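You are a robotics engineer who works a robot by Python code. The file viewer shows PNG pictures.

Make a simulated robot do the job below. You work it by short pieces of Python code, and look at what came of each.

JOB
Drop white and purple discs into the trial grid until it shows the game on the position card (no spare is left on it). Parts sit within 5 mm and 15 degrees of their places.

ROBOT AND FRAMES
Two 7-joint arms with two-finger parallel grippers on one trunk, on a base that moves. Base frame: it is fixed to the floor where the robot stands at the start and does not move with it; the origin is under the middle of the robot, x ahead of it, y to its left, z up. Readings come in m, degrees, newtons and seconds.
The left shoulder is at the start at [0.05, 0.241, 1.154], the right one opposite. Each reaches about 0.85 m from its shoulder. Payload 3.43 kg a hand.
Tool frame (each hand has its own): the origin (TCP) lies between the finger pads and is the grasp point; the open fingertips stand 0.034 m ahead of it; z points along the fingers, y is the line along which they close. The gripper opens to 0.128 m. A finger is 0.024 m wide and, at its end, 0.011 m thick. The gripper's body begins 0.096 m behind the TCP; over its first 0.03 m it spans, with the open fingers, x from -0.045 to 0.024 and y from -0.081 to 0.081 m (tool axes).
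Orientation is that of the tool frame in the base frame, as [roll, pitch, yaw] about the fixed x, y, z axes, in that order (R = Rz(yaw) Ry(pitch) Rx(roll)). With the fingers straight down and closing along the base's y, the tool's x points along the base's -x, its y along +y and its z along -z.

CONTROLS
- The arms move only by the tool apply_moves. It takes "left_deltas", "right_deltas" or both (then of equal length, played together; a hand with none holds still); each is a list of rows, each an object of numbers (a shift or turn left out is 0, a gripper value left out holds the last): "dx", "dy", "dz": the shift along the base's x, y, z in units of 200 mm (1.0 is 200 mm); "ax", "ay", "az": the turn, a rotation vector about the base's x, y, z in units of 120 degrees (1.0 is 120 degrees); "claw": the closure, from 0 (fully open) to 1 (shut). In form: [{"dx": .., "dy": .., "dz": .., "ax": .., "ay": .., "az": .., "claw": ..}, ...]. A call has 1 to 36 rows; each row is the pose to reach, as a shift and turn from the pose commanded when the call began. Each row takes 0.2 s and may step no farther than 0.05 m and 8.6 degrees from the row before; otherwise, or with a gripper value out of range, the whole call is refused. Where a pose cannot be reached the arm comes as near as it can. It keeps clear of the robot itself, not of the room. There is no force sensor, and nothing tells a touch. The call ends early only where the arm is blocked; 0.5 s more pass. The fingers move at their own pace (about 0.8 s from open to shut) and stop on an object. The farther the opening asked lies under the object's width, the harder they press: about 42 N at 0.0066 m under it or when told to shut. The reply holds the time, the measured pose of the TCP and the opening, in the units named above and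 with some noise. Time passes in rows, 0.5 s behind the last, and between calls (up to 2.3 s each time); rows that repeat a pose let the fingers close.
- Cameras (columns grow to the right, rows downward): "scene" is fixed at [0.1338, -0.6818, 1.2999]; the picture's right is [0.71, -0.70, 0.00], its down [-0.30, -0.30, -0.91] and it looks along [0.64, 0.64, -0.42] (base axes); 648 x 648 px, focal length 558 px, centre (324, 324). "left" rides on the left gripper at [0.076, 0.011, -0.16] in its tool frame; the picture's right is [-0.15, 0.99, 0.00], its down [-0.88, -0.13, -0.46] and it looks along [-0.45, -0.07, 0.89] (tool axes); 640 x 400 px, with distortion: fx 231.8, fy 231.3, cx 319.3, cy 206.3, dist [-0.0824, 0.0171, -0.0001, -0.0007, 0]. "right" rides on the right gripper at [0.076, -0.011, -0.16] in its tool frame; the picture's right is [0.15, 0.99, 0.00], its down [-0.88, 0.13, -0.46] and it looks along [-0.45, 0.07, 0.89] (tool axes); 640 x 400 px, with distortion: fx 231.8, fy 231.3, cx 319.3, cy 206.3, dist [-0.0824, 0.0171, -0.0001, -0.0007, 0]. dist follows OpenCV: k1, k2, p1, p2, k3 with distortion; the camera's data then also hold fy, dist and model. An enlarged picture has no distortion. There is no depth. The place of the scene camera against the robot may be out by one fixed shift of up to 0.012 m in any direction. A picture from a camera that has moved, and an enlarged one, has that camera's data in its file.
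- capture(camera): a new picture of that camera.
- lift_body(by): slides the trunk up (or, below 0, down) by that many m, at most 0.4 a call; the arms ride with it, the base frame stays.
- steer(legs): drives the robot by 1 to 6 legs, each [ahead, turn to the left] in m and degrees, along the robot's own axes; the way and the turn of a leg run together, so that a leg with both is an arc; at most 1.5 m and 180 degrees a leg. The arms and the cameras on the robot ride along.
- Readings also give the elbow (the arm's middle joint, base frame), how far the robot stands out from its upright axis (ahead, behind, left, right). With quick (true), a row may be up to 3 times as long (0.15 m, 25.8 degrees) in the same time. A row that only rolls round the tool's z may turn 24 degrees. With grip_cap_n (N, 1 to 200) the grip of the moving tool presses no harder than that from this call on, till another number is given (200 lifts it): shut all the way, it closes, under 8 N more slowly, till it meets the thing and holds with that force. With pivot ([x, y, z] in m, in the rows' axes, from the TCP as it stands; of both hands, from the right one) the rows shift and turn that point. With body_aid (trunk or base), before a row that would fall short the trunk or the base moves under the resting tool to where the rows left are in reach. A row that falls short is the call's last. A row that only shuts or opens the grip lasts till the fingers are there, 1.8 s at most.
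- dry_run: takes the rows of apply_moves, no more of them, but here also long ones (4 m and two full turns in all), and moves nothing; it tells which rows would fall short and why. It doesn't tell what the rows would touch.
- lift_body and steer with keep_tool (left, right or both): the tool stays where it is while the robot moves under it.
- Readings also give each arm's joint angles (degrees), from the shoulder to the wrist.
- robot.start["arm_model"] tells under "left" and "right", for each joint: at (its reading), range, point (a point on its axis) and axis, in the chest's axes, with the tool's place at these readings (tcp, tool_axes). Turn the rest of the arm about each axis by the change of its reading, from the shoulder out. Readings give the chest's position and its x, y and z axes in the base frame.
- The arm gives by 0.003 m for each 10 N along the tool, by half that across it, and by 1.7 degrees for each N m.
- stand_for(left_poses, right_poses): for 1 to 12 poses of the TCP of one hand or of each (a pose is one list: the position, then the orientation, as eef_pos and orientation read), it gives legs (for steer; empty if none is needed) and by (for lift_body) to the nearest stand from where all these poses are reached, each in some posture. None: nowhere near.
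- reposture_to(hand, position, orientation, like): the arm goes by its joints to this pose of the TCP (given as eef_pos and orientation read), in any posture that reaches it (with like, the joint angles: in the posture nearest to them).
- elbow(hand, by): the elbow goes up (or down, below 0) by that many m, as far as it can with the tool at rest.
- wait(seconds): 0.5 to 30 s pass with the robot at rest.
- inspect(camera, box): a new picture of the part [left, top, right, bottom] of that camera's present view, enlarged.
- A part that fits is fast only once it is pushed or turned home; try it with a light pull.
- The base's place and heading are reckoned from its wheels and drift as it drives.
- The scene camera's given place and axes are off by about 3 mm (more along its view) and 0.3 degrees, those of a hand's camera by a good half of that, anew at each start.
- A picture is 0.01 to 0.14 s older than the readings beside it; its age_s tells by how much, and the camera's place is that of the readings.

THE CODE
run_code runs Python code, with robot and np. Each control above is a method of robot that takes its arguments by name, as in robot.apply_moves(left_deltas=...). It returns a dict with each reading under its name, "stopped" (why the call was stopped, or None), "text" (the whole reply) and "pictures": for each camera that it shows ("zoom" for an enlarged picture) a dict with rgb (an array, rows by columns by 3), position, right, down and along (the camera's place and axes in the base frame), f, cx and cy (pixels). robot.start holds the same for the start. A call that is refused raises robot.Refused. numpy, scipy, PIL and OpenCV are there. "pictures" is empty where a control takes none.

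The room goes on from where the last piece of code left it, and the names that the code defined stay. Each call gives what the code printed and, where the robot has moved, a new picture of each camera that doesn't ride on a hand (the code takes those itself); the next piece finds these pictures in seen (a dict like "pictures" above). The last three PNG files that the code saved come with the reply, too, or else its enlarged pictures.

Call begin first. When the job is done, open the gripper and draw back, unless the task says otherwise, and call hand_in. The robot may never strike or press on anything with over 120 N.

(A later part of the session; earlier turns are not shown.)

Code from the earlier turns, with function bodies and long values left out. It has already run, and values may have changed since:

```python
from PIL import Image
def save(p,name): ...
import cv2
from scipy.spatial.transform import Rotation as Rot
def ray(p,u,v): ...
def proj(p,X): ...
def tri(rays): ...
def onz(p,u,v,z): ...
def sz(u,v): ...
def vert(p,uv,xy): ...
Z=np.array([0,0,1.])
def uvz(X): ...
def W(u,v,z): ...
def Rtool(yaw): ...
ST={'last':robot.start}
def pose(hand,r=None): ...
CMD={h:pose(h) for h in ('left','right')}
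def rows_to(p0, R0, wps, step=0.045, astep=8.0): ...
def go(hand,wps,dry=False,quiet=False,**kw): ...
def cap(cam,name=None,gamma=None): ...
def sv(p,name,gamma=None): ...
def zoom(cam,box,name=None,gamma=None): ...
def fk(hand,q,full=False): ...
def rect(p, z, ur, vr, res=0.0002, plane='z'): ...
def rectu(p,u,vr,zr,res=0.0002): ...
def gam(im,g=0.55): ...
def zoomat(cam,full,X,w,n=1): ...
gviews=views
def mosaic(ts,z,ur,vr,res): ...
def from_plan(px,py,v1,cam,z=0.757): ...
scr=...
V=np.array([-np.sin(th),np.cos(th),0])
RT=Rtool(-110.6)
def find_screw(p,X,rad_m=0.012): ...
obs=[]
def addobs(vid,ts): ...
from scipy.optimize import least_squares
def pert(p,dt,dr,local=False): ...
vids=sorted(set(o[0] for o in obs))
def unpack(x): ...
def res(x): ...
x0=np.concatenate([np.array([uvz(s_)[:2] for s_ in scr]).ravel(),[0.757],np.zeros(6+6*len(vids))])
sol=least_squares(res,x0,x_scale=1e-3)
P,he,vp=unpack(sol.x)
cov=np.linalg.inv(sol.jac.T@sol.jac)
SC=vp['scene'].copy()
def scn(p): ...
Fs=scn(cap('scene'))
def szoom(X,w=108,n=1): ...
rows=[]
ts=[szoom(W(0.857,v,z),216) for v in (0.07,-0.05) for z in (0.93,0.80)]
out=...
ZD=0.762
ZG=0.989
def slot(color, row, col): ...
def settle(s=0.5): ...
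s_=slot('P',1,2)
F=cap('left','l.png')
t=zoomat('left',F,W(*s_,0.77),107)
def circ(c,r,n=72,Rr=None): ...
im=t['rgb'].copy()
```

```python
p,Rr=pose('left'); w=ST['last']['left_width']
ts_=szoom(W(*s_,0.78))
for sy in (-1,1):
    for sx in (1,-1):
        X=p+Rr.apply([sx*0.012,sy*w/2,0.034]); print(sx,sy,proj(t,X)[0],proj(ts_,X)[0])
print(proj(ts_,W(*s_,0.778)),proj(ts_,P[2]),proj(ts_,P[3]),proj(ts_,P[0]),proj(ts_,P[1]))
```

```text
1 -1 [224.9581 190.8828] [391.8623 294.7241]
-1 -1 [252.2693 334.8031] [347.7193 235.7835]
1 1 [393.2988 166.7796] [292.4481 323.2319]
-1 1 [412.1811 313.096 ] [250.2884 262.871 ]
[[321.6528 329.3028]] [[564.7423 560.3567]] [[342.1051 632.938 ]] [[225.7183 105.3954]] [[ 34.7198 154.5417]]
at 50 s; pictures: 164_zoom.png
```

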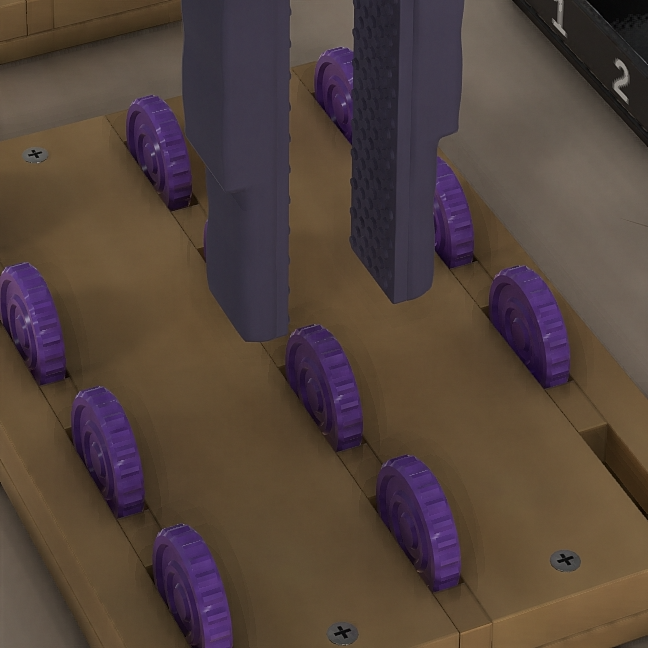

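```python
go('left',[(W(*s_,0.801),RT,None,0.012)]); 
sv(szoom(W(*s_,0.78)),'z1.png',0.7)
r=go('left',[(None,None,1.0)],grip_cap_n=15); r=settle(); print(r['left_width'])
sv(szoom(W(*s_,0.78)),'z2.png',0.7)
F=cap('left'); t=zoom('left',[265,140,372,207],'z3.png',0.7)
```

```text
left uvz [ 0.6451 -0.0122  0.8014] err [ 0.6403 -0.9923  0.4   ] ang 0.22 w 0.0253 J [90.3, 27.8, -121.2, 114.1, -103.8, 62.0, -2.8]
left uvz [ 0.645  -0.0122  0.8014] err [ 0.5467 -1.0275  0.4   ] ang 0.22 w 0.0056 J [90.3, 27.8, -121.2, 114.2, -103.9, 62.0, -2.8]
0.0056
at 54 s; pictures: scene, z1.png, z2.png, z3.png
```

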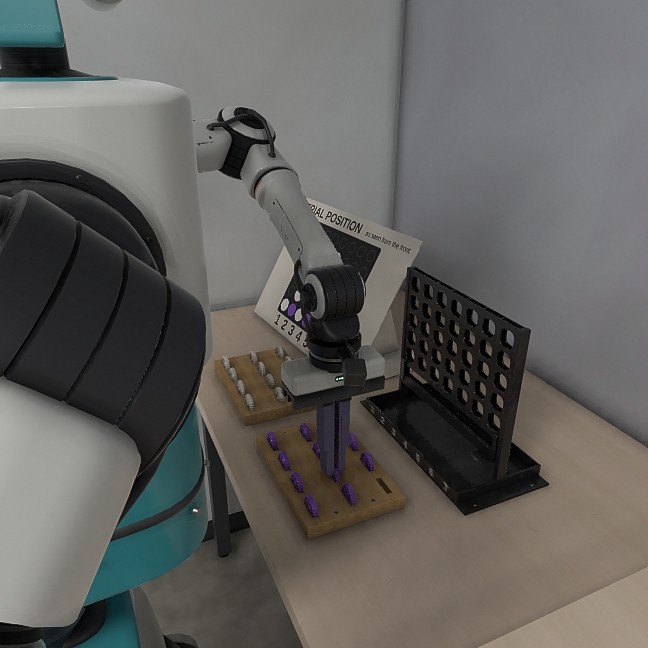

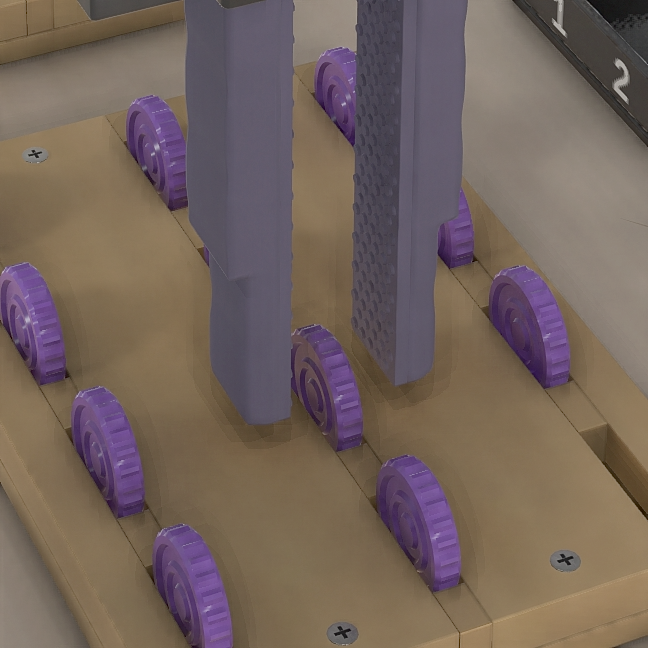

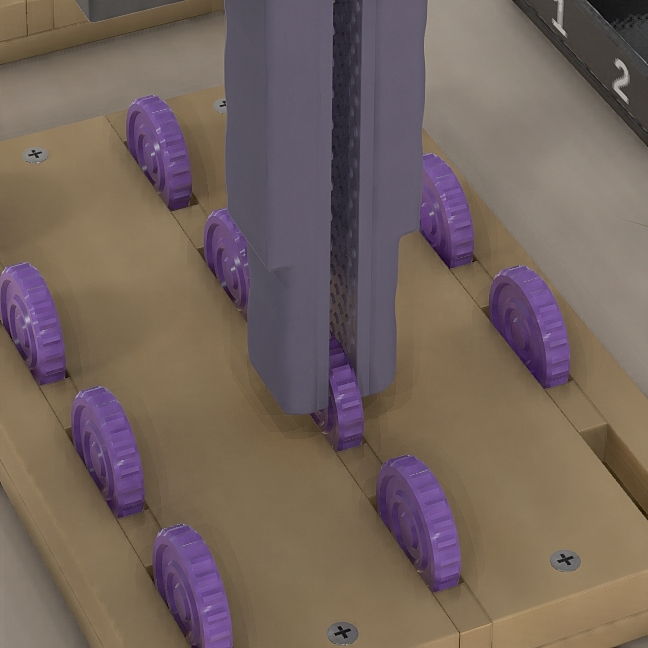

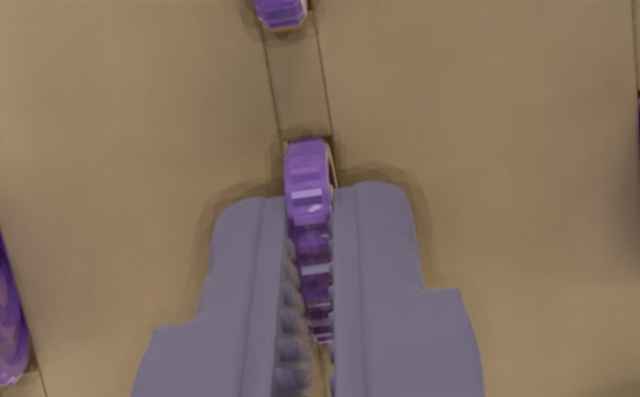

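```python
UG=0.8562
def colv(c): return 0.01475+0.0358*(4-c)
go('left',[(W(*s_,0.83),RT,None,0.01),(W(0.66,0.0,1.085),RT,None),(W(UG,colv(2),1.085),RT,None),(W(UG,colv(2),1.054),RT,None,0.015)]); r=settle(); print(r['left_width'])
HB=[265,125,372,192]
F=cap('left'); t=zoom('left',[265,110,372,177],'z1.png',0.6)
t2=zoom('left',[265,150,372,217],'z2.png',0.6)
sv(szoom(W(UG,colv(2),1.0)),'z3.png',0.6)
```

```text
left uvz [0.8572 0.0855 1.0543] err [ 1.0377 -0.8726  0.3   ] ang 0.25 w 0.0056 J [107.4, 27.5, -102.4, 67.1, -74.4, 92.3, -54.4]
0.0056
at 58 s; pictures: scene, z1.png, z2.png, z3.png
```

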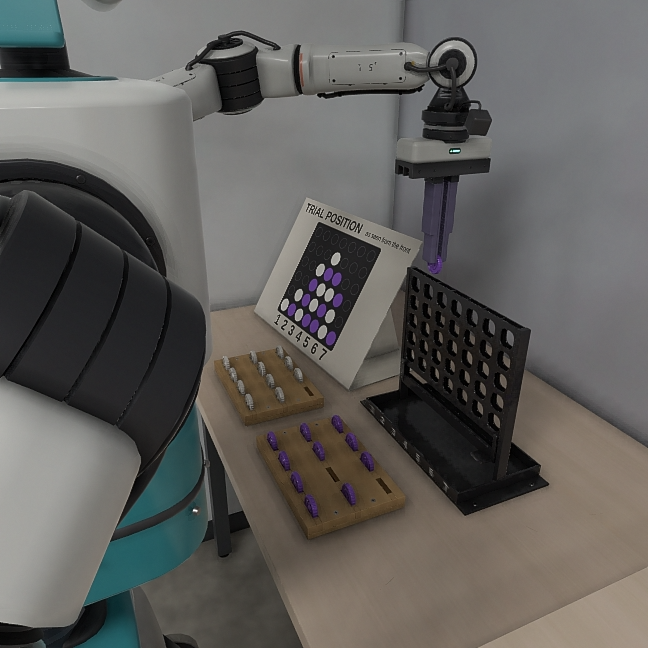

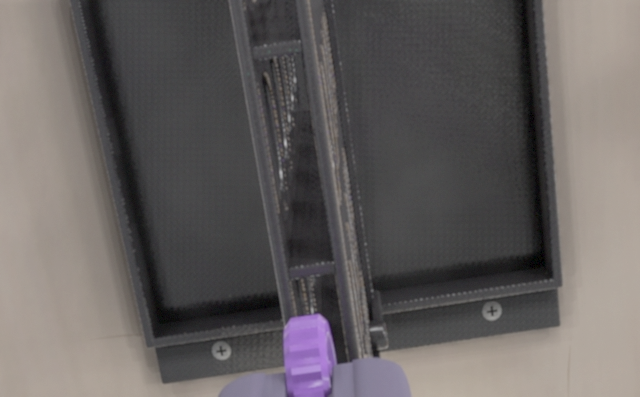

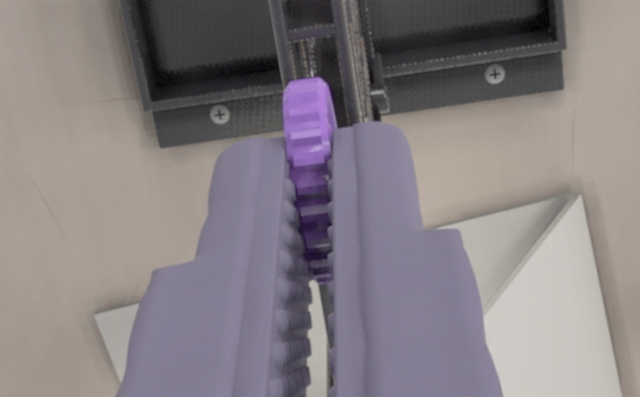

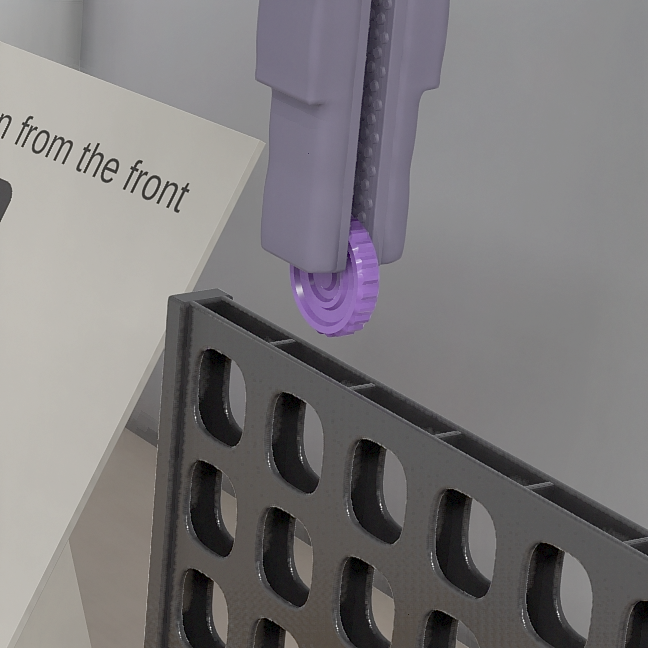

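```python
import matplotlib
```

```text
Traceback (most recent call last):
  File "code31", line 2, in <module>
    import matplotlib
ModuleNotFoundError: No module named 'matplotlib'
at 58 s; pictures: none, as the robot has not moved
```

```python
HB=[265,122,372,189]
def hz(n=2):
    ps=[zoom('left',HB) for _ in range(n)]; p=dict(ps[0]); p['rgb']=np.mean([q['rgb'].astype(float) for q in ps],0).round().astype(np.uint8); return p
t=hz()
p,Rr=pose('left'); pu=uvz(p); print(pu)
ur=(0.842,0.872); vr=(colv(2)-0.06,colv(2)+0.01)
a=rect(t,ZG,ur,vr,0.0001); b=rect(t,pu[2]-0.037,ur,vr,0.0001)
Image.fromarray(gam(np.vstack([a,b]),0.55)).resize((1400,1200),Image.BICUBIC).save('z1.png')
prof=a[:,330:560].astype(float).mean(2).mean(1)
print(np.round(prof[60:240:2]))
```

```text
[0.8573 0.0853 1.0545]
[35. 35. 35. 35. 35. 35. 35. 35. 35. 35. 35. 35. 35. 35. 35. 36. 36. 35. 41. 60. 62. 50. 47. 44. 40. 41. 43. 48. 51. 49. 50. 46. 35. 32. 30. 28. 33.
 41. 44. 37. 33. 35. 29. 25. 30. 38. 36. 30. 29. 26. 26. 29. 27. 24. 24. 23. 21. 20. 20. 20. 20. 20. 20. 20. 20. 21. 21. 20. 21. 29. 37. 42. 46. 43.
 41. 41. 43. 48. 56. 69. 87. 86. 65. 60. 66. 62. 63. 64. 65. 67.]
at 58 s; pictures: z1.png
```

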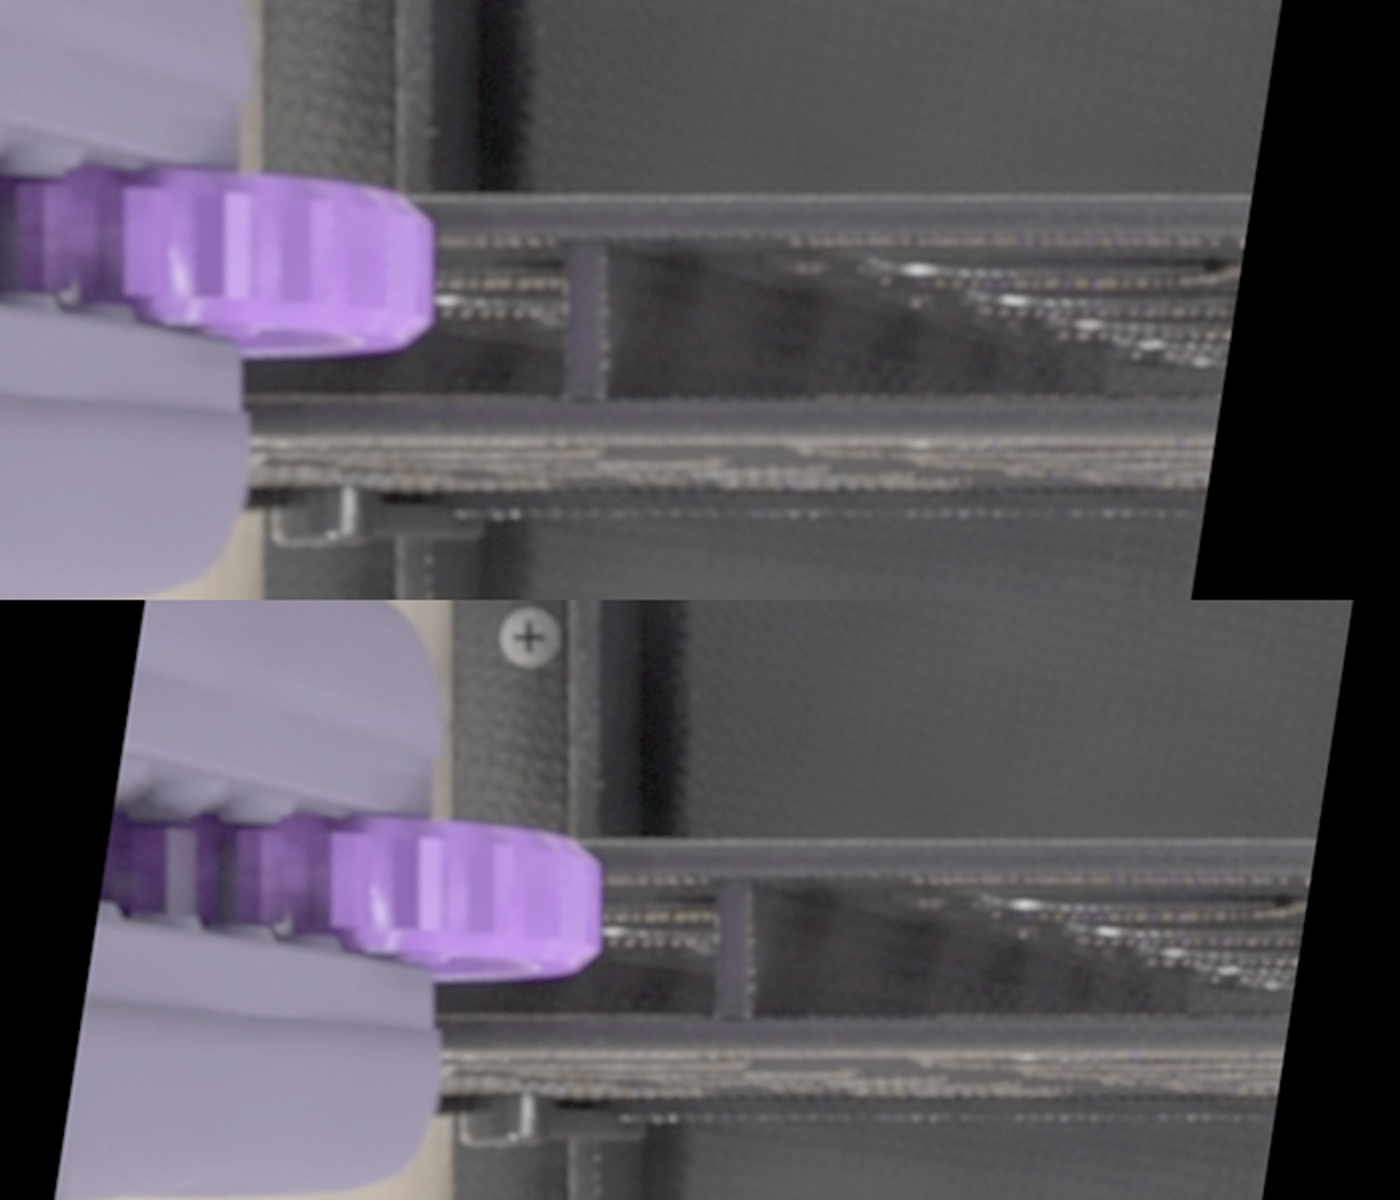

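```python
from scipy.ndimage import gaussian_filter1d as g1
DZ=0.037; RD=0.016
def measure(c,t=None,name=None):
    t=t or hz()
    p,Rr=pose('left'); vc=colv(c)
    ur=(UG-0.015,UG+0.015); vr=(vc-0.06,vc+0.01)
    a=rect(t,ZG,ur,vr,0.0001); g=a.astype(float).mean(2)
    x1=560 if c<7 else 330
    if c<7: prof=np.median(g[:,330:x1],1)
    else: prof=np.median(g[:,225:268],1)
    d=g1(np.log(prof+5),1.2,order=1)
    ys=np.arange(40,140); sc=np.minimum(d[ys],0.12)+np.minimum(d[ys+101],0.12)+0.15*(d[ys]+d[ys+101]); y=ys[np.argmax(sc)]
    yc=y+62.5; us=ur[1]-yc*0.0001
    cp=np.median(g[int(yc)+10:int(yc)+32,:],0); dd=g1(np.log(cp+5),1.5,order=1)
    xs=np.arange(235,325)
    if c<7: x=xs[np.argmax(dd[xs]-dd[xs+22])]
    else: x=xs[np.argmax(dd[xs])]
    vs=vr[1]-(x+11)*0.0001+0.0179
    # the disc: its near tangent, in the plane 5 mm under its centre
    C=p+Rr.apply([0,0,DZ]); cu=uvz(C); cam=uvz(t['position'])
    b=rect(t,cu[2]-0.0047,(cu[0]-0.015,cu[0]+0.015),(cu[1]-0.06,cu[1]+0.01),0.0001); gb=b.astype(float).max(2)
    lp=gb[135:165].mean(0); dl=g1(lp,1.5,order=1); xe=200+np.argmin(dl[200:340])
    vt=cu[1]+0.01-xe*0.0001; ang=np.arctan2(vt-cam[1],cam[2]-cu[2]+0.0047)
    vd=vt-0.0047*np.tan(ang)+RD/np.cos(ang)
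    q=g1(gb[:,xe-26:xe-16].mean(1),1.2,order=1); y0=95+np.argmax(q[95:145]); y1=155+np.argmin(q[155:205])
    ud=cu[0]+0.015-(y0+y1)/2*0.0001
    if name:
        a=gam(a,0.55).copy(); b=gam(b,0.7).copy()
        for yy in (yc-62.5,yc-38,yc+38,yc+62.5):
            for xx in range(230,600,60): cv2.line(a,(xx,int(round(yy))),(xx+12,int(round(yy))),(0,255,0),1)
        for xx in (x,x+22): cv2.line(a,(int(xx),int(yc)-85),(int(xx),int(yc)-45),(255,0,0),1)
        for yy in (y0,y1): cv2.line(b,(xe-40,int(yy)),(xe+20,int(yy)),(0,255,0),1)
        cv2.line(b,(int(xe),90),(int(xe),210),(255,0,0),1)
        Image.fromarray(np.hstack([a[30:270,60:620],b[30:270,60:400]])).save(name)
    m=dict(du=us-ud,dv=vs-vd,us=us,vs=vs,hu=ud-cu[0],hv=vd-cu[1],thick=(y1-y0)*0.0001,cu=cu,dut=us-cu[0])
    print('c%d du %.2f (tcp %.2f) dv %.2f | slot u %.4f v-%.2f | disc in hand u %.2f v %.2f th %.1f | zc %.4f'%(c,m['du']*1e3,m['dut']*1e3,m['dv']*1e3,us,(vs-vc)*1e3,m['hu']*1e3,m['hv']*1e3,m['thick']*1e3,cu[2]))
    return m
def nudge(du=0,dv=0,dz=0,step=0.004,wait=0.5):
    r=go('left',[(CMD['left'][0]+W(du,dv,dz),None,None,step)],quiet=True)
    if wait: r=settle(wait)
    return r
m=measure(2,t,'z1.png')
nudge(m['du'],m['dv'],-0.005); m=measure(2,None,'z2.png')
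print(ST['last']['left_orientation'])
tz=szoom(W(UG,colv(2),1.0))
a=rectu(tz,UG-0.00625,(colv(2)-0.05,colv(2)+0.05),(0.96,1.04),0.0002); b=rectu(tz,UG-m['du']-0.00325,(colv(2)-0.05,colv(2)+0.05),(0.96,1.04),0.0002)
Image.fromarray(gam(np.hstack([a,b]),0.6)).save('z3.png')
```

```text
c2 du -1.02 (tcp -1.32) dv 1.84 | slot u 0.8560 v--1.40 | disc in hand u -0.30 v -2.30 th 7.2 | zc 1.0175
c2 du 0.34 (tcp 2.14) dv 0.17 | slot u 0.8569 v--1.10 | disc in hand u 1.80 v -2.90 th 7.2 | zc 1.0132
[-179.9, 0.2, -110.8]
at 59 s; pictures: scene, z1.png, z2.png, z3.png
```

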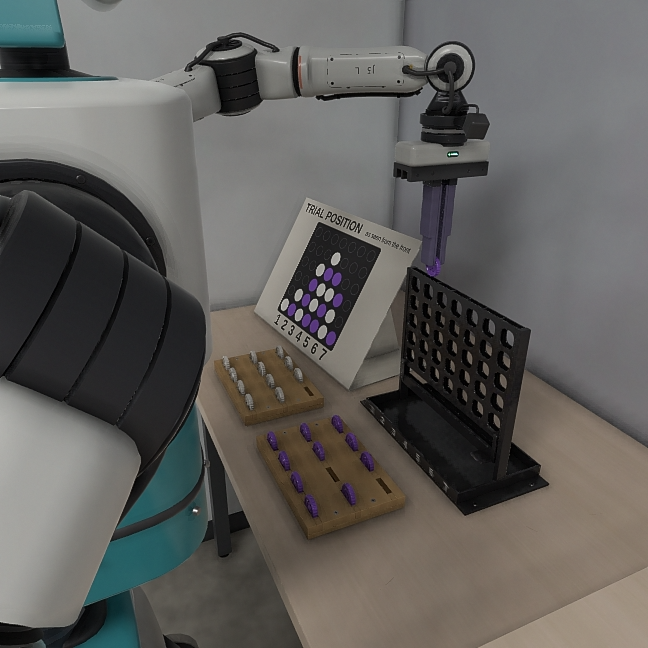

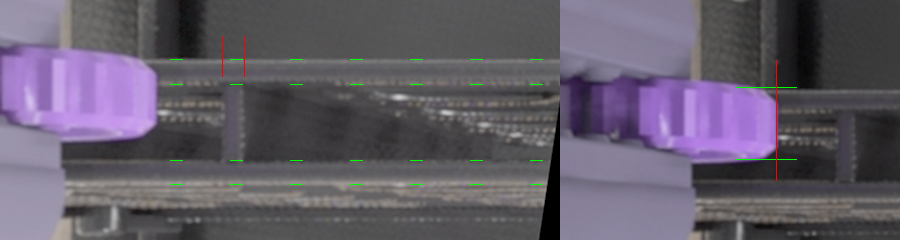

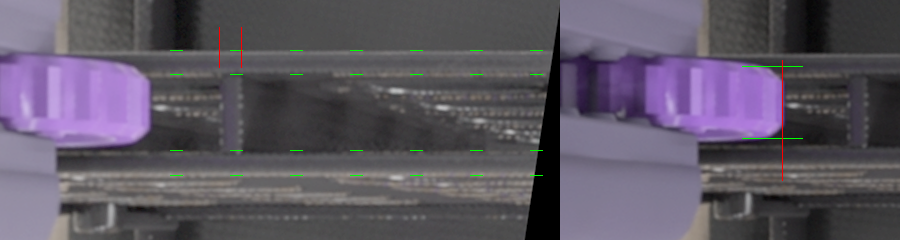

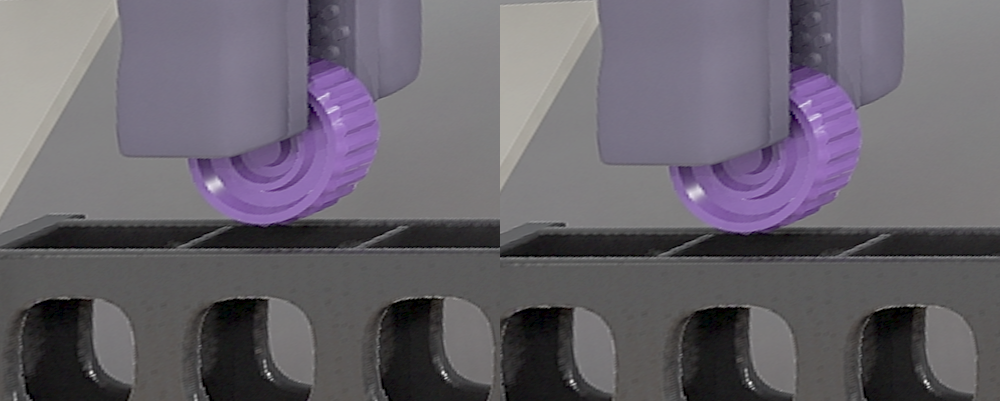

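```python
# tool frame taken from the picture's own camera pose, so that all is in one picture
_r=np.array([-0.1454,0.9894,0.0]); _a=np.array([-0.4508,-0.0663,0.8901]); _a-= _r*(_a@_r); _a/=np.linalg.norm(_a); _d=np.cross(_a,_r)
MC=np.array([_r,_d,_a]).T
def toolfrom(t):
    Rm=np.array([t['right'],t['down'],t['along']]).T@MC.T
    return t['position']-Rm@np.array([0.076,0.011,-0.16]),Rot.from_matrix(Rm)
import inspect as _i
_pose=pose
def measure2(c,name=None):
    global pose
    t=hz(); pr=toolfrom(t); pose=lambda h: pr
    try: m=measure(c,t,name)
    finally: pose=_pose
    m['t']=t
    return m
m=measure2(2); print(uvz(pose('left')[0]),uvz(CMD['left'][0]))
nudge(0.0002,0,-0.003); m=measure2(2,'z1.png'); print(uvz(pose('left')[0]),uvz(CMD['left'][0]))
```

```text
c2 du 0.32 (tcp 1.07) dv 0.11 | slot u 0.8569 v--1.20 | disc in hand u 0.75 v -2.10 th 7.1 | zc 1.0132
[0.8547 0.0879 1.0502] [0.8552 0.0882 1.049 ]
c2 du 0.31 (tcp 1.06) dv 0.32 | slot u 0.8562 v--0.30 | disc in hand u 0.75 v -2.10 th 7.1 | zc 1.0106
[0.8549 0.088  1.0479] [0.8554 0.0882 1.046 ]
at 60 s; pictures: scene, z1.png
```

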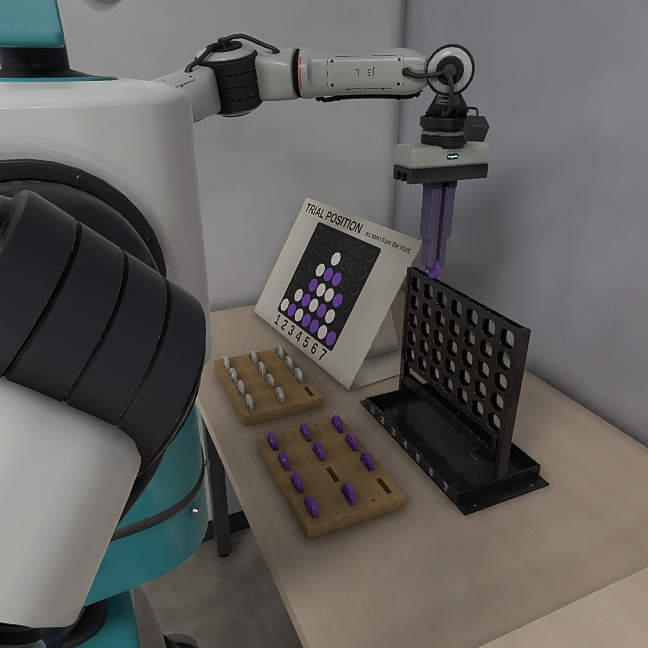

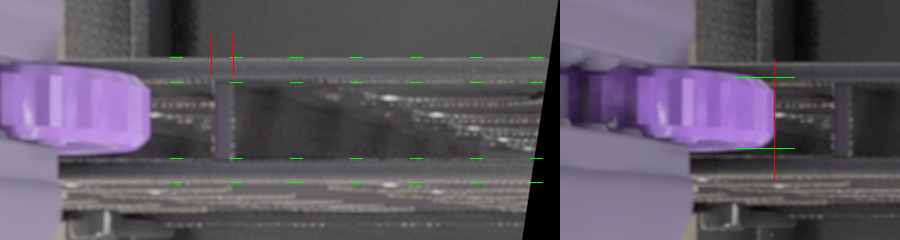

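```python
t0=m['t']
nudge(0,0,-0.005,step=0.0025); m=measure2(2)
nudge(0,0,-0.007,step=0.0035); m=measure2(2,'z1.png')
sv(szoom(W(UG,colv(2),0.99)),'z2.png',0.6)
```

```text
c2 du 0.23 (tcp 1.03) dv 0.05 | slot u 0.8559 v--0.50 | disc in hand u 0.80 v -2.10 th 7.2 | zc 1.0047
c2 du -0.06 (tcp 0.99) dv 4.68 | slot u 0.8565 v-3.30 | disc in hand u 1.05 v -2.10 th 6.7 | zc 0.9975
at 62 s; pictures: scene, z1.png, z2.png
```

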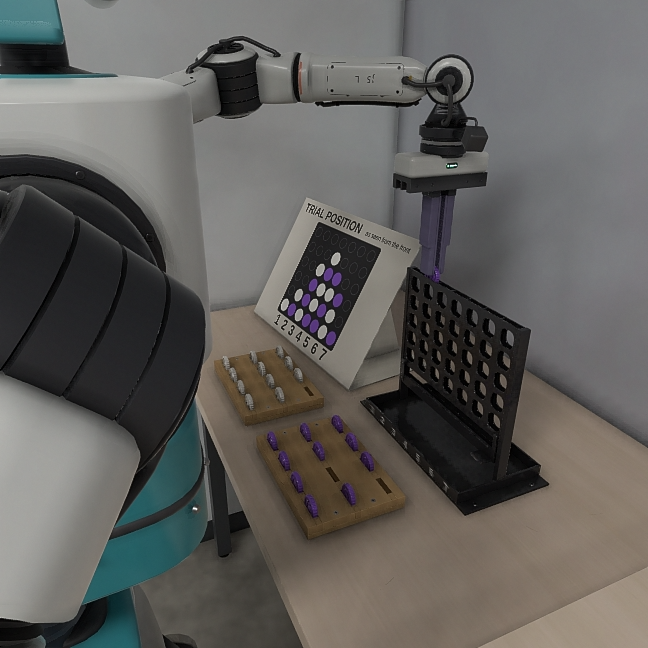

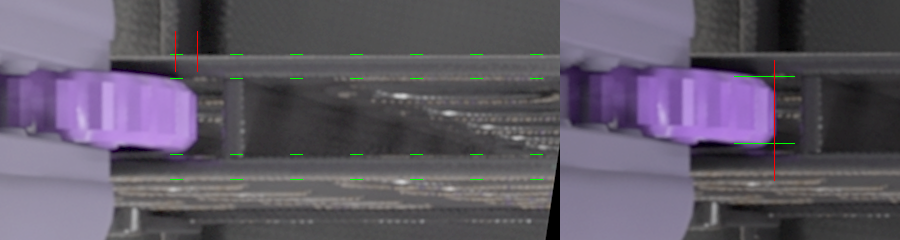

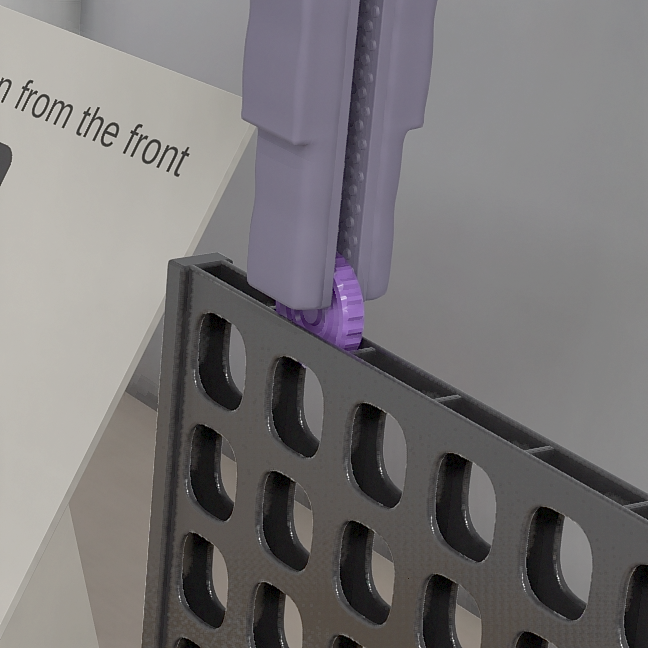

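```python
def front(name,n=1):
    t=szoom(W(0.857,0.012,0.885),216)
    im=rectu(t,0.852,(-0.14,0.17),(0.76,1.01),0.0005)
    Image.fromarray(gam(im,0.6)).save(name); return t
r=go('left',[(None,None,0.8)]); settle(0.5)
go('left',[(CMD['left'][0]+W(0,0,0.05),None,None,0.02)])
tt=front('z1.png'); sv(tt,'z2.png',0.6)
```

```text
left uvz [0.855  0.0881 1.0343] err [-0.3886 -0.1351  0.3   ] ang 0.25 w 0.0257 J [106.1, 28.3, -103.9, 68.8, -74.8, 89.7, -53.9]
left uvz [0.8546 0.0877 1.0849] err [-0.7863 -0.4982  0.9   ] ang 0.30 w 0.0257 J [110.0, 26.9, -101.9, 65.3, -73.0, 95.2, -55.3]
at 65 s; pictures: scene, z1.png, z2.png
```

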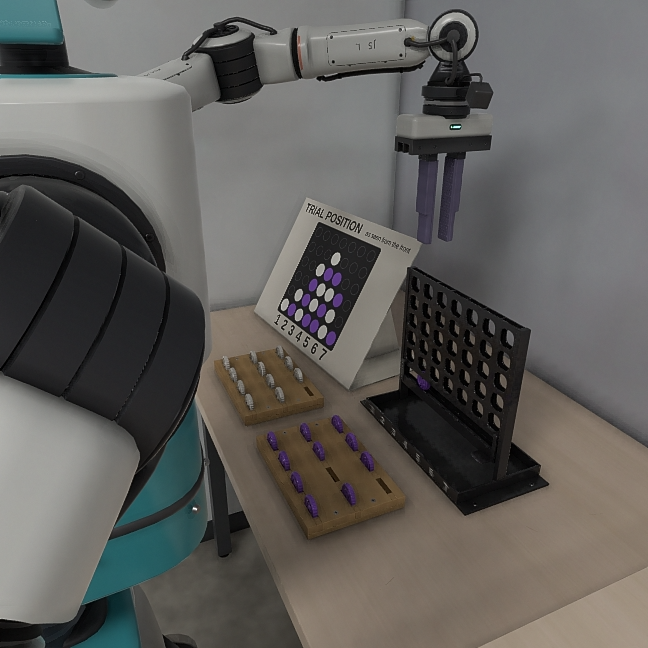

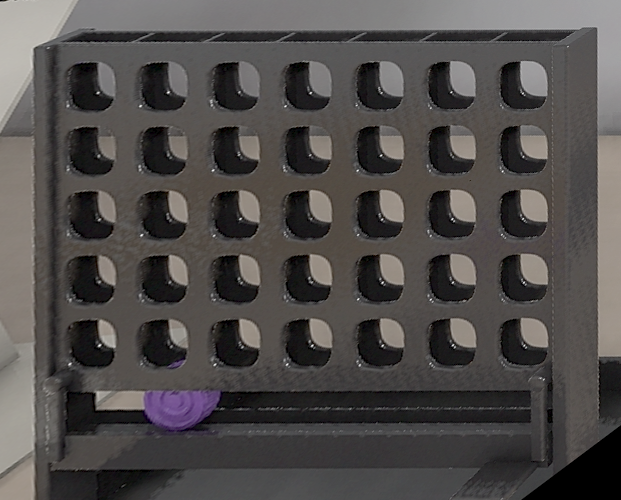

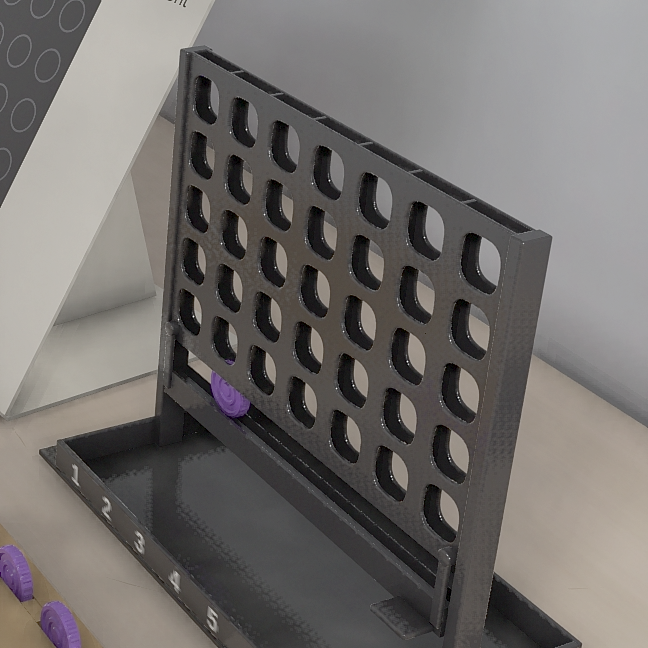

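```python
def rackmeasure(s_,name=None):
    t=hz(1); p,Rr=toolfrom(t); cam=uvz(t['position'])
    ur=(s_[0]-0.015,s_[0]+0.015); vr=(s_[1]-0.03,s_[1]+0.03)
    def mk(z):
        a=rect(t,z,ur,vr,0.0001); f=cv2.GaussianBlur(a.astype(np.float32),(0,0),1.5)
        m=((f[...,0]-f[...,2])/(f.sum(2)+1)<0.055)&(f.max(2)>45); m[:75]=0; m[225:]=0
        m=cv2.morphologyEx(m.astype(np.uint8),cv2.MORPH_OPEN,np.ones((9,9)))
        n,lab,stt,cen=cv2.connectedComponentsWithStats(m)
        i=1+np.argmax(stt[1:,4]); return a,lab==i,stt[i]
    a,m,stt=mk(ZD+0.002)
    vd=vr[1]-(stt[0]+stt[2]/2)*0.0001; ln=stt[2]*0.0001
    a2,m2,st2=mk(ZD+0.017); xc=st2[0]+st2[2]//2-40
    yf=np.median([np.argmax(m2[:,x]) for x in range(xc-30,xc+30)])
    ud=ur[1]-yf*0.0001-0.00325
    C=uvz(p+Rr.apply([0,0,0.06]))
    if name:
        o=a.copy(); cv2.drawContours(o,cv2.findContours(m.astype(np.uint8),cv2.RETR_EXTERNAL,cv2.CHAIN_APPROX_NONE)[0],-1,(0,255,0),1); Image.fromarray(o).save(name)
    print('rack: disc-tool u %.2f v %.2f len %.1f | disc-nominal u %.2f v %.2f'%((ud-C[0])*1e3,(vd-C[1])*1e3,ln*1e3,(ud-s_[0])*1e3,(vd-s_[1])*1e3))
    return ud-C[0],vd-C[1],ln
def hover(color,row,col):
    s_=slot(color,row,col); c=uvz(CMD['left'][0]); wps=[]
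    if c[0]>0.75: wps+=[(W(c[0],c[1],max(c[2],1.08)),RT,0.8),(W(0.70,(c[1]+s_[1])/2,1.08),RT,None)]
    wps+=[(W(*s_,0.90),RT,0.8),(W(*s_,0.826),RT,None,0.025)]
    go('left',wps,quiet=True); settle(); return s_
s_=hover('W',1,3); rackmeasure(s_,'z1.png'); sv(hz(1),'z2.png')
```

```text
rack: disc-tool u 1.62 v -2.08 len 32.9 | disc-nominal u 0.05 v -2.15
at 68 s; pictures: scene, z1.png, z2.png
```

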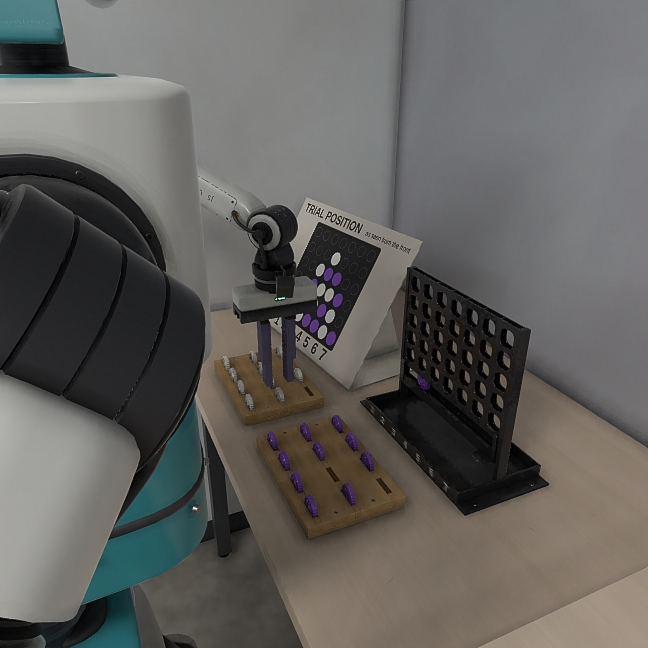

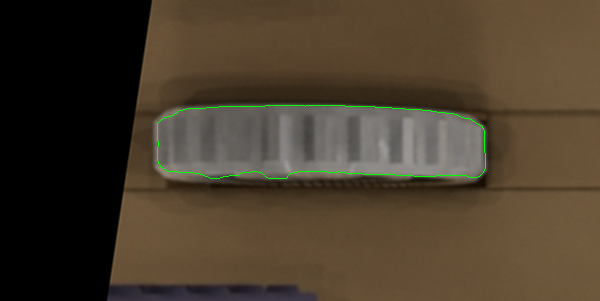

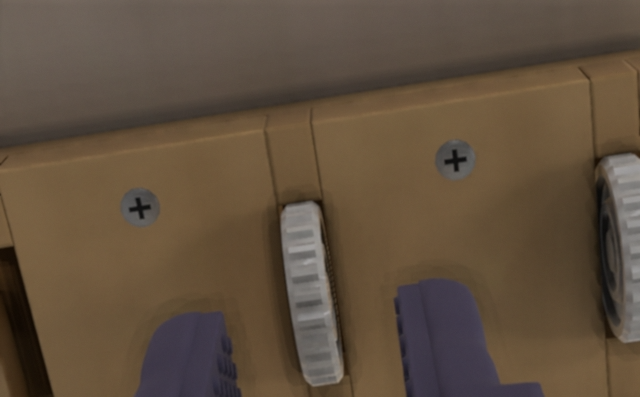

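```python
def grab(s_):
    du,dv,ln=rackmeasure(s_)
    assert 0.030<ln<0.036 and abs(du-0.001)<0.003 and abs(dv)<0.005,'odd rack measure'
    c=uvz(CMD['left'][0]); c[0]+=du-0.001; c[1]+=dv
    go('left',[(W(c[0],c[1],0.818),None,None,0.01),(W(c[0],c[1],0.801),None,None,0.009)],quiet=True)
    go('left',[(None,None,1.0)],quiet=True,grip_cap_n=15); r=settle(); w=r['left_width']
    assert 0.004<w<0.008,'odd width %s'%w
    r=go('left',[(W(c[0],c[1],0.831),None,None,0.008)],quiet=True); print('held',w,r['left_width'])
    assert 0.004<r['left_width']<0.008
def carry(col):
    c=uvz(CMD['left'][0]); vc=colv(col)
    go('left',[(W(c[0],c[1],0.90),RT,None),(W(0.68,(c[1]+vc)/2,1.085),RT,None),(W(UG-0.0008,vc,1.08),RT,None),(W(UG-0.0008,vc,1.053),RT,None,0.01)],quiet=True); r=settle()
    assert 0.004<r['left_width']<0.008
def align(col,name='z1.png'):
    m=measure2(col)
    assert abs(m['du'])<0.004 and abs(m['dv'])<0.005 and 0.006<m['thick']<0.008,'odd measure'
    nudge(m['du']-0.0003,m['dv'],1.048-uvz(CMD['left'][0])[2])
    for i in range(4):
        m=measure2(col,name)
        if abs(m['du']-0.0003)<=0.00022 and abs(m['dv'])<0.0007: return m
        assert abs(m['du'])<0.003 and abs(m['dv'])<0.003,'odd measure'
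        nudge(0.8*(m['du']-0.0003),0.8*m['dv'],0)
    raise RuntimeError('not aligned')
grab(s_); carry(1); m=align(1)
sv(szoom(W(UG,colv(1),0.99)),'z2.png',0.6)
```

```text
rack: disc-tool u 1.62 v -2.08 len 32.9 | disc-nominal u 0.05 v -2.15
held 0.0055 0.0055
c1 du 0.08 (tcp 0.73) dv 0.79 | slot u 0.8562 v--0.60 | disc in hand u 0.65 v -0.81 th 7.1 | zc 1.0163
c1 du 0.68 (tcp 1.38) dv -0.56 | slot u 0.8570 v-0.70 | disc in hand u 0.70 v -0.81 th 7.2 | zc 1.0114
c1 du -0.24 (tcp 0.41) dv -0.13 | slot u 0.8565 v-0.10 | disc in hand u 0.65 v -0.81 th 7.1 | zc 1.0118
c1 du -0.17 (tcp 0.48) dv -0.14 | slot u 0.8567 v-0.20 | disc in hand u 0.65 v -0.81 th 7.1 | zc 1.0117
c1 du -0.16 (tcp 0.49) dv -0.16 | slot u 0.8567 v-0.20 | disc in hand u 0.65 v -0.81 th 7.1 | zc 1.0118
Traceback (most recent call last):
  File "code38", line 25, in <module>
    grab(s_); carry(1); m=align(1)
                          ~~~~~^^^
  File "code38", line 24, in align
    raise RuntimeError('not aligned')
RuntimeError: not aligned
at 81 s; pictures: scene, z1.png
```

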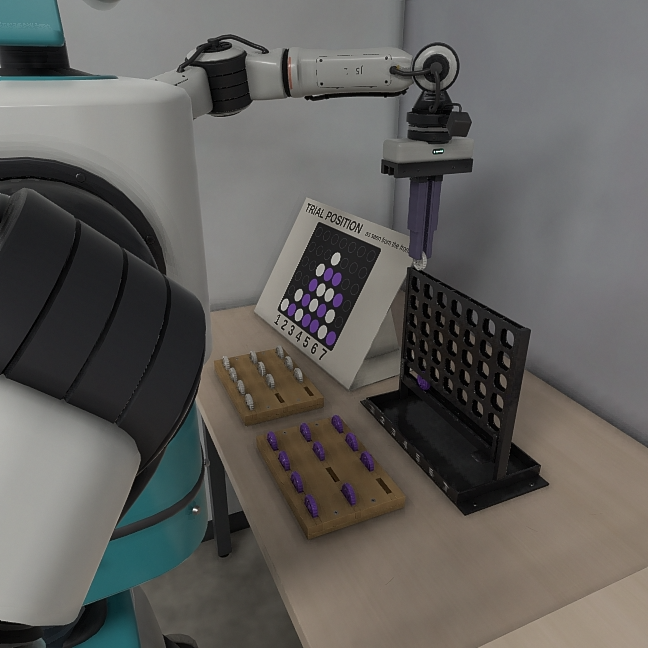

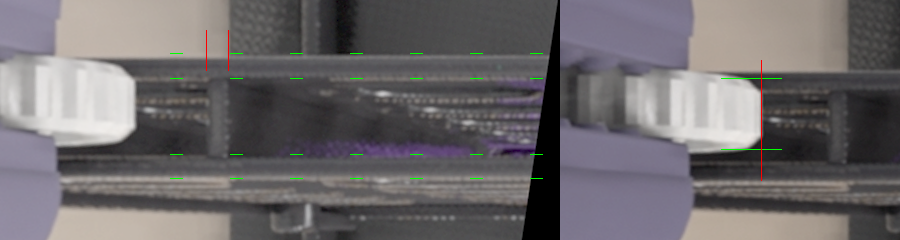

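```python
def big(col,t,name):
    vc=colv(col); a=rect(t,ZG,(UG-0.015,UG+0.015),(vc-0.06,vc+0.01),0.00005)
    a=gam(a,0.5).copy()
    for y in range(0,600,20): cv2.line(a,(1390 if y%100 else 1370,y),(1399,y),(255,255,0),1)
    Image.fromarray(a).save(name)
m=measure2(1,'z1.png'); big(1,m['t'],'z2.png'); print(uvz(CMD['left'][0]),ST['last']['text'])
```

```text
c1 du 1.05 (tcp 1.75) dv 0.35 | slot u 0.8554 v--0.30 | disc in hand u 0.70 v -0.81 th 7.2 | zc 1.0123
[0.8543 0.1221 1.048 ] clock: 81.4
left_eef_pos: [0.8439, -0.1866, 1.0492]
left_orientation: [-179.9, 0.2, -110.7]
left_width: 0.0055
left_joint angles: [107.1, 31.8, -102.9, 68.2, -75.4, 92.2, -57.7]
left_elbow: [0.6466, 0.0382, 1.2696]
right_eef_pos: [0.201, -0.6421, 0.5396]
right_orientation: [179.8, 0.0, 162.2]
right_width: 0.0129
right_joint angles: [-42.8, 32.5, -2.4, 92.9, 29.4, -48.4, 4.5]
right_elbow: [-0.0045, -0.5858, 0.9871]
trunk travel left (down, up): [-0.364, 0.037]
robot x, y, heading: [0.2309, -0.2346, -18.3]
stands out: [0.635, 0.28, 0.457, 0.468]
chest position: [0.2294, -0.2326, 1.1935]
chest axes: [[0.9507, -0.3102, 0.0], [0.3102, 0.9507, 0.0], [0.0, 0.0, 1.0]]
at 81 s; pictures: z1.png, z2.png
```

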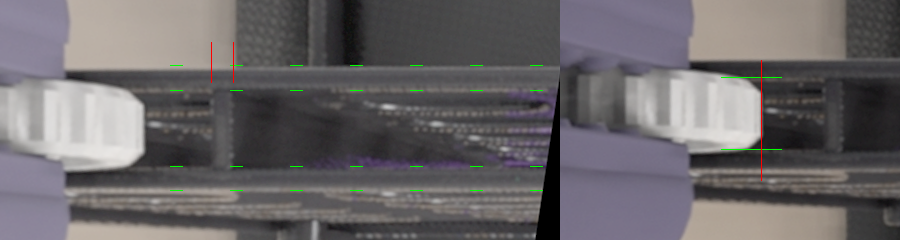

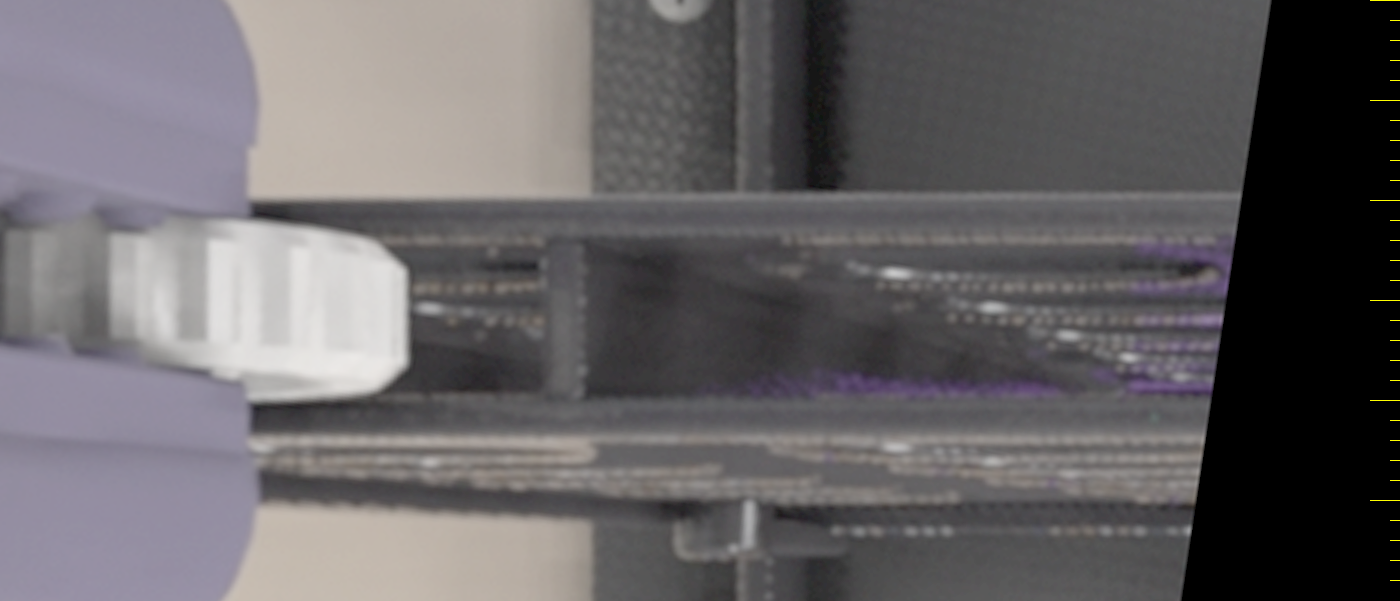

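```python
def meas(c,name=None,t=None,quiet=False):
    t=t or hz(); p,Rr=toolfrom(t); vc=colv(c)
    ur=(UG-0.015,UG+0.015); vr=(vc-0.06,vc+0.01)
    a=rect(t,ZG,ur,vr,0.0001); g=a[...,1].astype(float)
    sl=slice(240,570) if c<7 else slice(228,272)
    D=g1(g1(np.log(g+5),1.2,axis=0,order=1),3,axis=1)[:,sl]
    dp=np.clip(D,0,0.12).mean(1); dn=np.clip(-D,0,0.25).mean(1)
    ys=np.arange(45,140); sc=dp[ys]+0.5*dn[ys+2]+dp[ys+101]+dp[ys+121]; k=np.argmax(sc); y=float(ys[k])
    if 0<k<len(ys)-1: y+=0.5*(sc[k-1]-sc[k+1])/(sc[k-1]-2*sc[k]+sc[k+1])
    yc=y+62.5; us=ur[1]-yc*0.0001
    C=p+Rr.apply([0,0,DZ]); cu=uvz(C); cam=uvz(t['position'])
    b=rect(t,cu[2]-0.0047,(cu[0]-0.015,cu[0]+0.015),(cu[1]-0.06,cu[1]+0.01),0.0001); gb=b.astype(float).max(2)
    lp=gb[130:160].mean(0); dl=g1(lp,1.5,order=1); xe=200+np.argmin(dl[200:340])
    vt=cu[1]+0.01-xe*0.0001; ang=np.arctan2(vt-cam[1],cam[2]-cu[2]+0.0047)
    vd=vt-0.0047*np.tan(ang)+RD/np.cos(ang)
    q=g1(gb[:,xe-26:xe-16].mean(1),1.2,order=1); y0=90+np.argmax(q[90:140]); y1=155+np.argmin(q[155:205])
    ud=cu[0]+0.015-(y0+y1)/2*0.0001
    # where the disc ends in the plan at the grid's top
    vz=cam[1]+(vt-cam[1])*(cam[2]-ZG)/(cam[2]-cu[2]+0.0047); xd=int((vr[1]-vz)/0.0001)
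    cp=np.median(g[int(yc)+10:int(yc)+30,:],0); dd=g1(np.log(cp+5),1.5,order=1)
    xs=np.arange(max(235,xd+8),325)
    x=xs[np.argmax(dd[xs]-dd[xs+21])] if c<7 else xs[np.argmax(dd[xs])]
    vs=vr[1]-(x+11)*0.0001+0.0179
    if name:
        a=gam(a,0.55).copy(); b=gam(b,0.7).copy()
        for yy in (yc-62.5,yc-38,yc+38,yc+58.5):
            for xx in range(230,600,60): cv2.line(a,(xx,int(round(yy))),(xx+12,int(round(yy))),(0,255,0),1)
        for xx in (x,x+22): cv2.line(a,(int(xx),int(yc)-85),(int(xx),int(yc)-45),(255,0,0),1)
        for yy in (y0,y1): cv2.line(b,(xe-40,int(yy)),(xe+20,int(yy)),(0,255,0),1)
        cv2.line(b,(int(xe),90),(int(xe),210),(255,0,0),1)
        Image.fromarray(np.hstack([a[30:270,60:620],b[30:270,60:400]])).save(name)
    m=dict(du=us-ud,dv=vs-vd,us=us,vs=vs,hu=ud-cu[0],hv=vd-cu[1],thick=(y1-y0)*0.0001,cu=cu,dut=us-cu[0],t=t)
    if not quiet: print('c%d du %.2f (tcp %.2f) dv %.2f | slot u %.4f v%+.2f | in hand u %.2f v %.2f th %.1f | zc %.4f | cmd'%(c,m['du']*1e3,m['dut']*1e3,m['dv']*1e3,us,(vs-vc)*1e3,m['hu']*1e3,m['hv']*1e3,m['thick']*1e3,cu[2]),uvz(CMD['left'][0]))
    return m
meas(2,None,t0); m=meas(1,'z1.png')
nudge(0,0,0.005); meas(1)
for d in (0.0006,0.0004,0.0004,-0.0004,-0.0004,-0.0004): nudge(d,0,0); meas(1)
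nudge(0.0004,0,-0.002); meas(1); nudge(0.0004,0,0.002); meas(1); nudge(-0.0004,0,-0.002); meas(1); nudge(0,0,-0.003); meas(1,'z2.png')
```

```text
c2 du 0.26 (tcp 1.01) dv 0.22 | slot u 0.8562 v-0.40 | in hand u 0.75 v -2.10 th 7.1 | zc 1.0106 | cmd [0.8543 0.1221 1.048 ]
c1 du 1.00 (tcp 1.65) dv 0.35 | slot u 0.8554 v-0.30 | in hand u 0.65 v -0.81 th 7.1 | zc 1.0123 | cmd [0.8543 0.1221 1.048 ]
c1 du 1.06 (tcp 1.71) dv 0.27 | slot u 0.8573 v-0.10 | in hand u 0.65 v -0.81 th 7.1 | zc 1.0172 | cmd [0.8543 0.1221 1.053 ]
c1 du 1.08 (tcp 1.73) dv 0.36 | slot u 0.8573 v-0.00 | in hand u 0.65 v -0.81 th 7.1 | zc 1.0171 | cmd [0.8549 0.1221 1.053 ]
c1 du 0.17 (tcp 0.87) dv 0.50 | slot u 0.8555 v-1.10 | in hand u 0.70 v -0.81 th 7.2 | zc 1.0162 | cmd [0.8553 0.1221 1.053 ]
c1 du 0.15 (tcp 0.85) dv 0.41 | slot u 0.8554 v-1.10 | in hand u 0.70 v -0.81 th 7.2 | zc 1.0163 | cmd [0.8557 0.1221 1.053 ]
c1 du 0.15 (tcp 0.85) dv 0.63 | slot u 0.8554 v-0.90 | in hand u 0.70 v -0.81 th 7.2 | zc 1.0163 | cmd [0.8553 0.1221 1.053 ]
c1 du 0.14 (tcp 0.84) dv 0.60 | slot u 0.8555 v-1.00 | in hand u 0.70 v -0.81 th 7.2 | zc 1.0163 | cmd [0.8549 0.1221 1.053 ]
c1 du 0.73 (tcp 1.43) dv 0.37 | slot u 0.8555 v-1.00 | in hand u 0.70 v -0.81 th 7.2 | zc 1.0166 | cmd [0.8545 0.1221 1.053 ]
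c1 du 0.84 (tcp 1.49) dv 0.79 | slot u 0.8570 v+0.40 | in hand u 0.65 v -0.81 th 7.1 | zc 1.0160 | cmd [0.8549 0.1221 1.051 ]
c1 du -0.13 (tcp 0.52) dv 0.89 | slot u 0.8565 v-0.90 | in hand u 0.65 v -0.81 th 7.1 | zc 1.0167 | cmd [0.8553 0.1221 1.053 ]
c1 du 0.51 (tcp 1.21) dv -0.37 | slot u 0.8554 v-0.30 | in hand u 0.70 v -0.81 th 7.2 | zc 1.0149 | cmd [0.8549 0.1221 1.051 ]
c1 du 0.90 (tcp 1.55) dv 0.43 | slot u 0.8567 v-0.00 | in hand u 0.65 v -0.81 th 7.1 | zc 1.0121 | cmd [0.8549 0.1221 1.048 ]
at 92 s; pictures: scene, z1.png, z2.png
```

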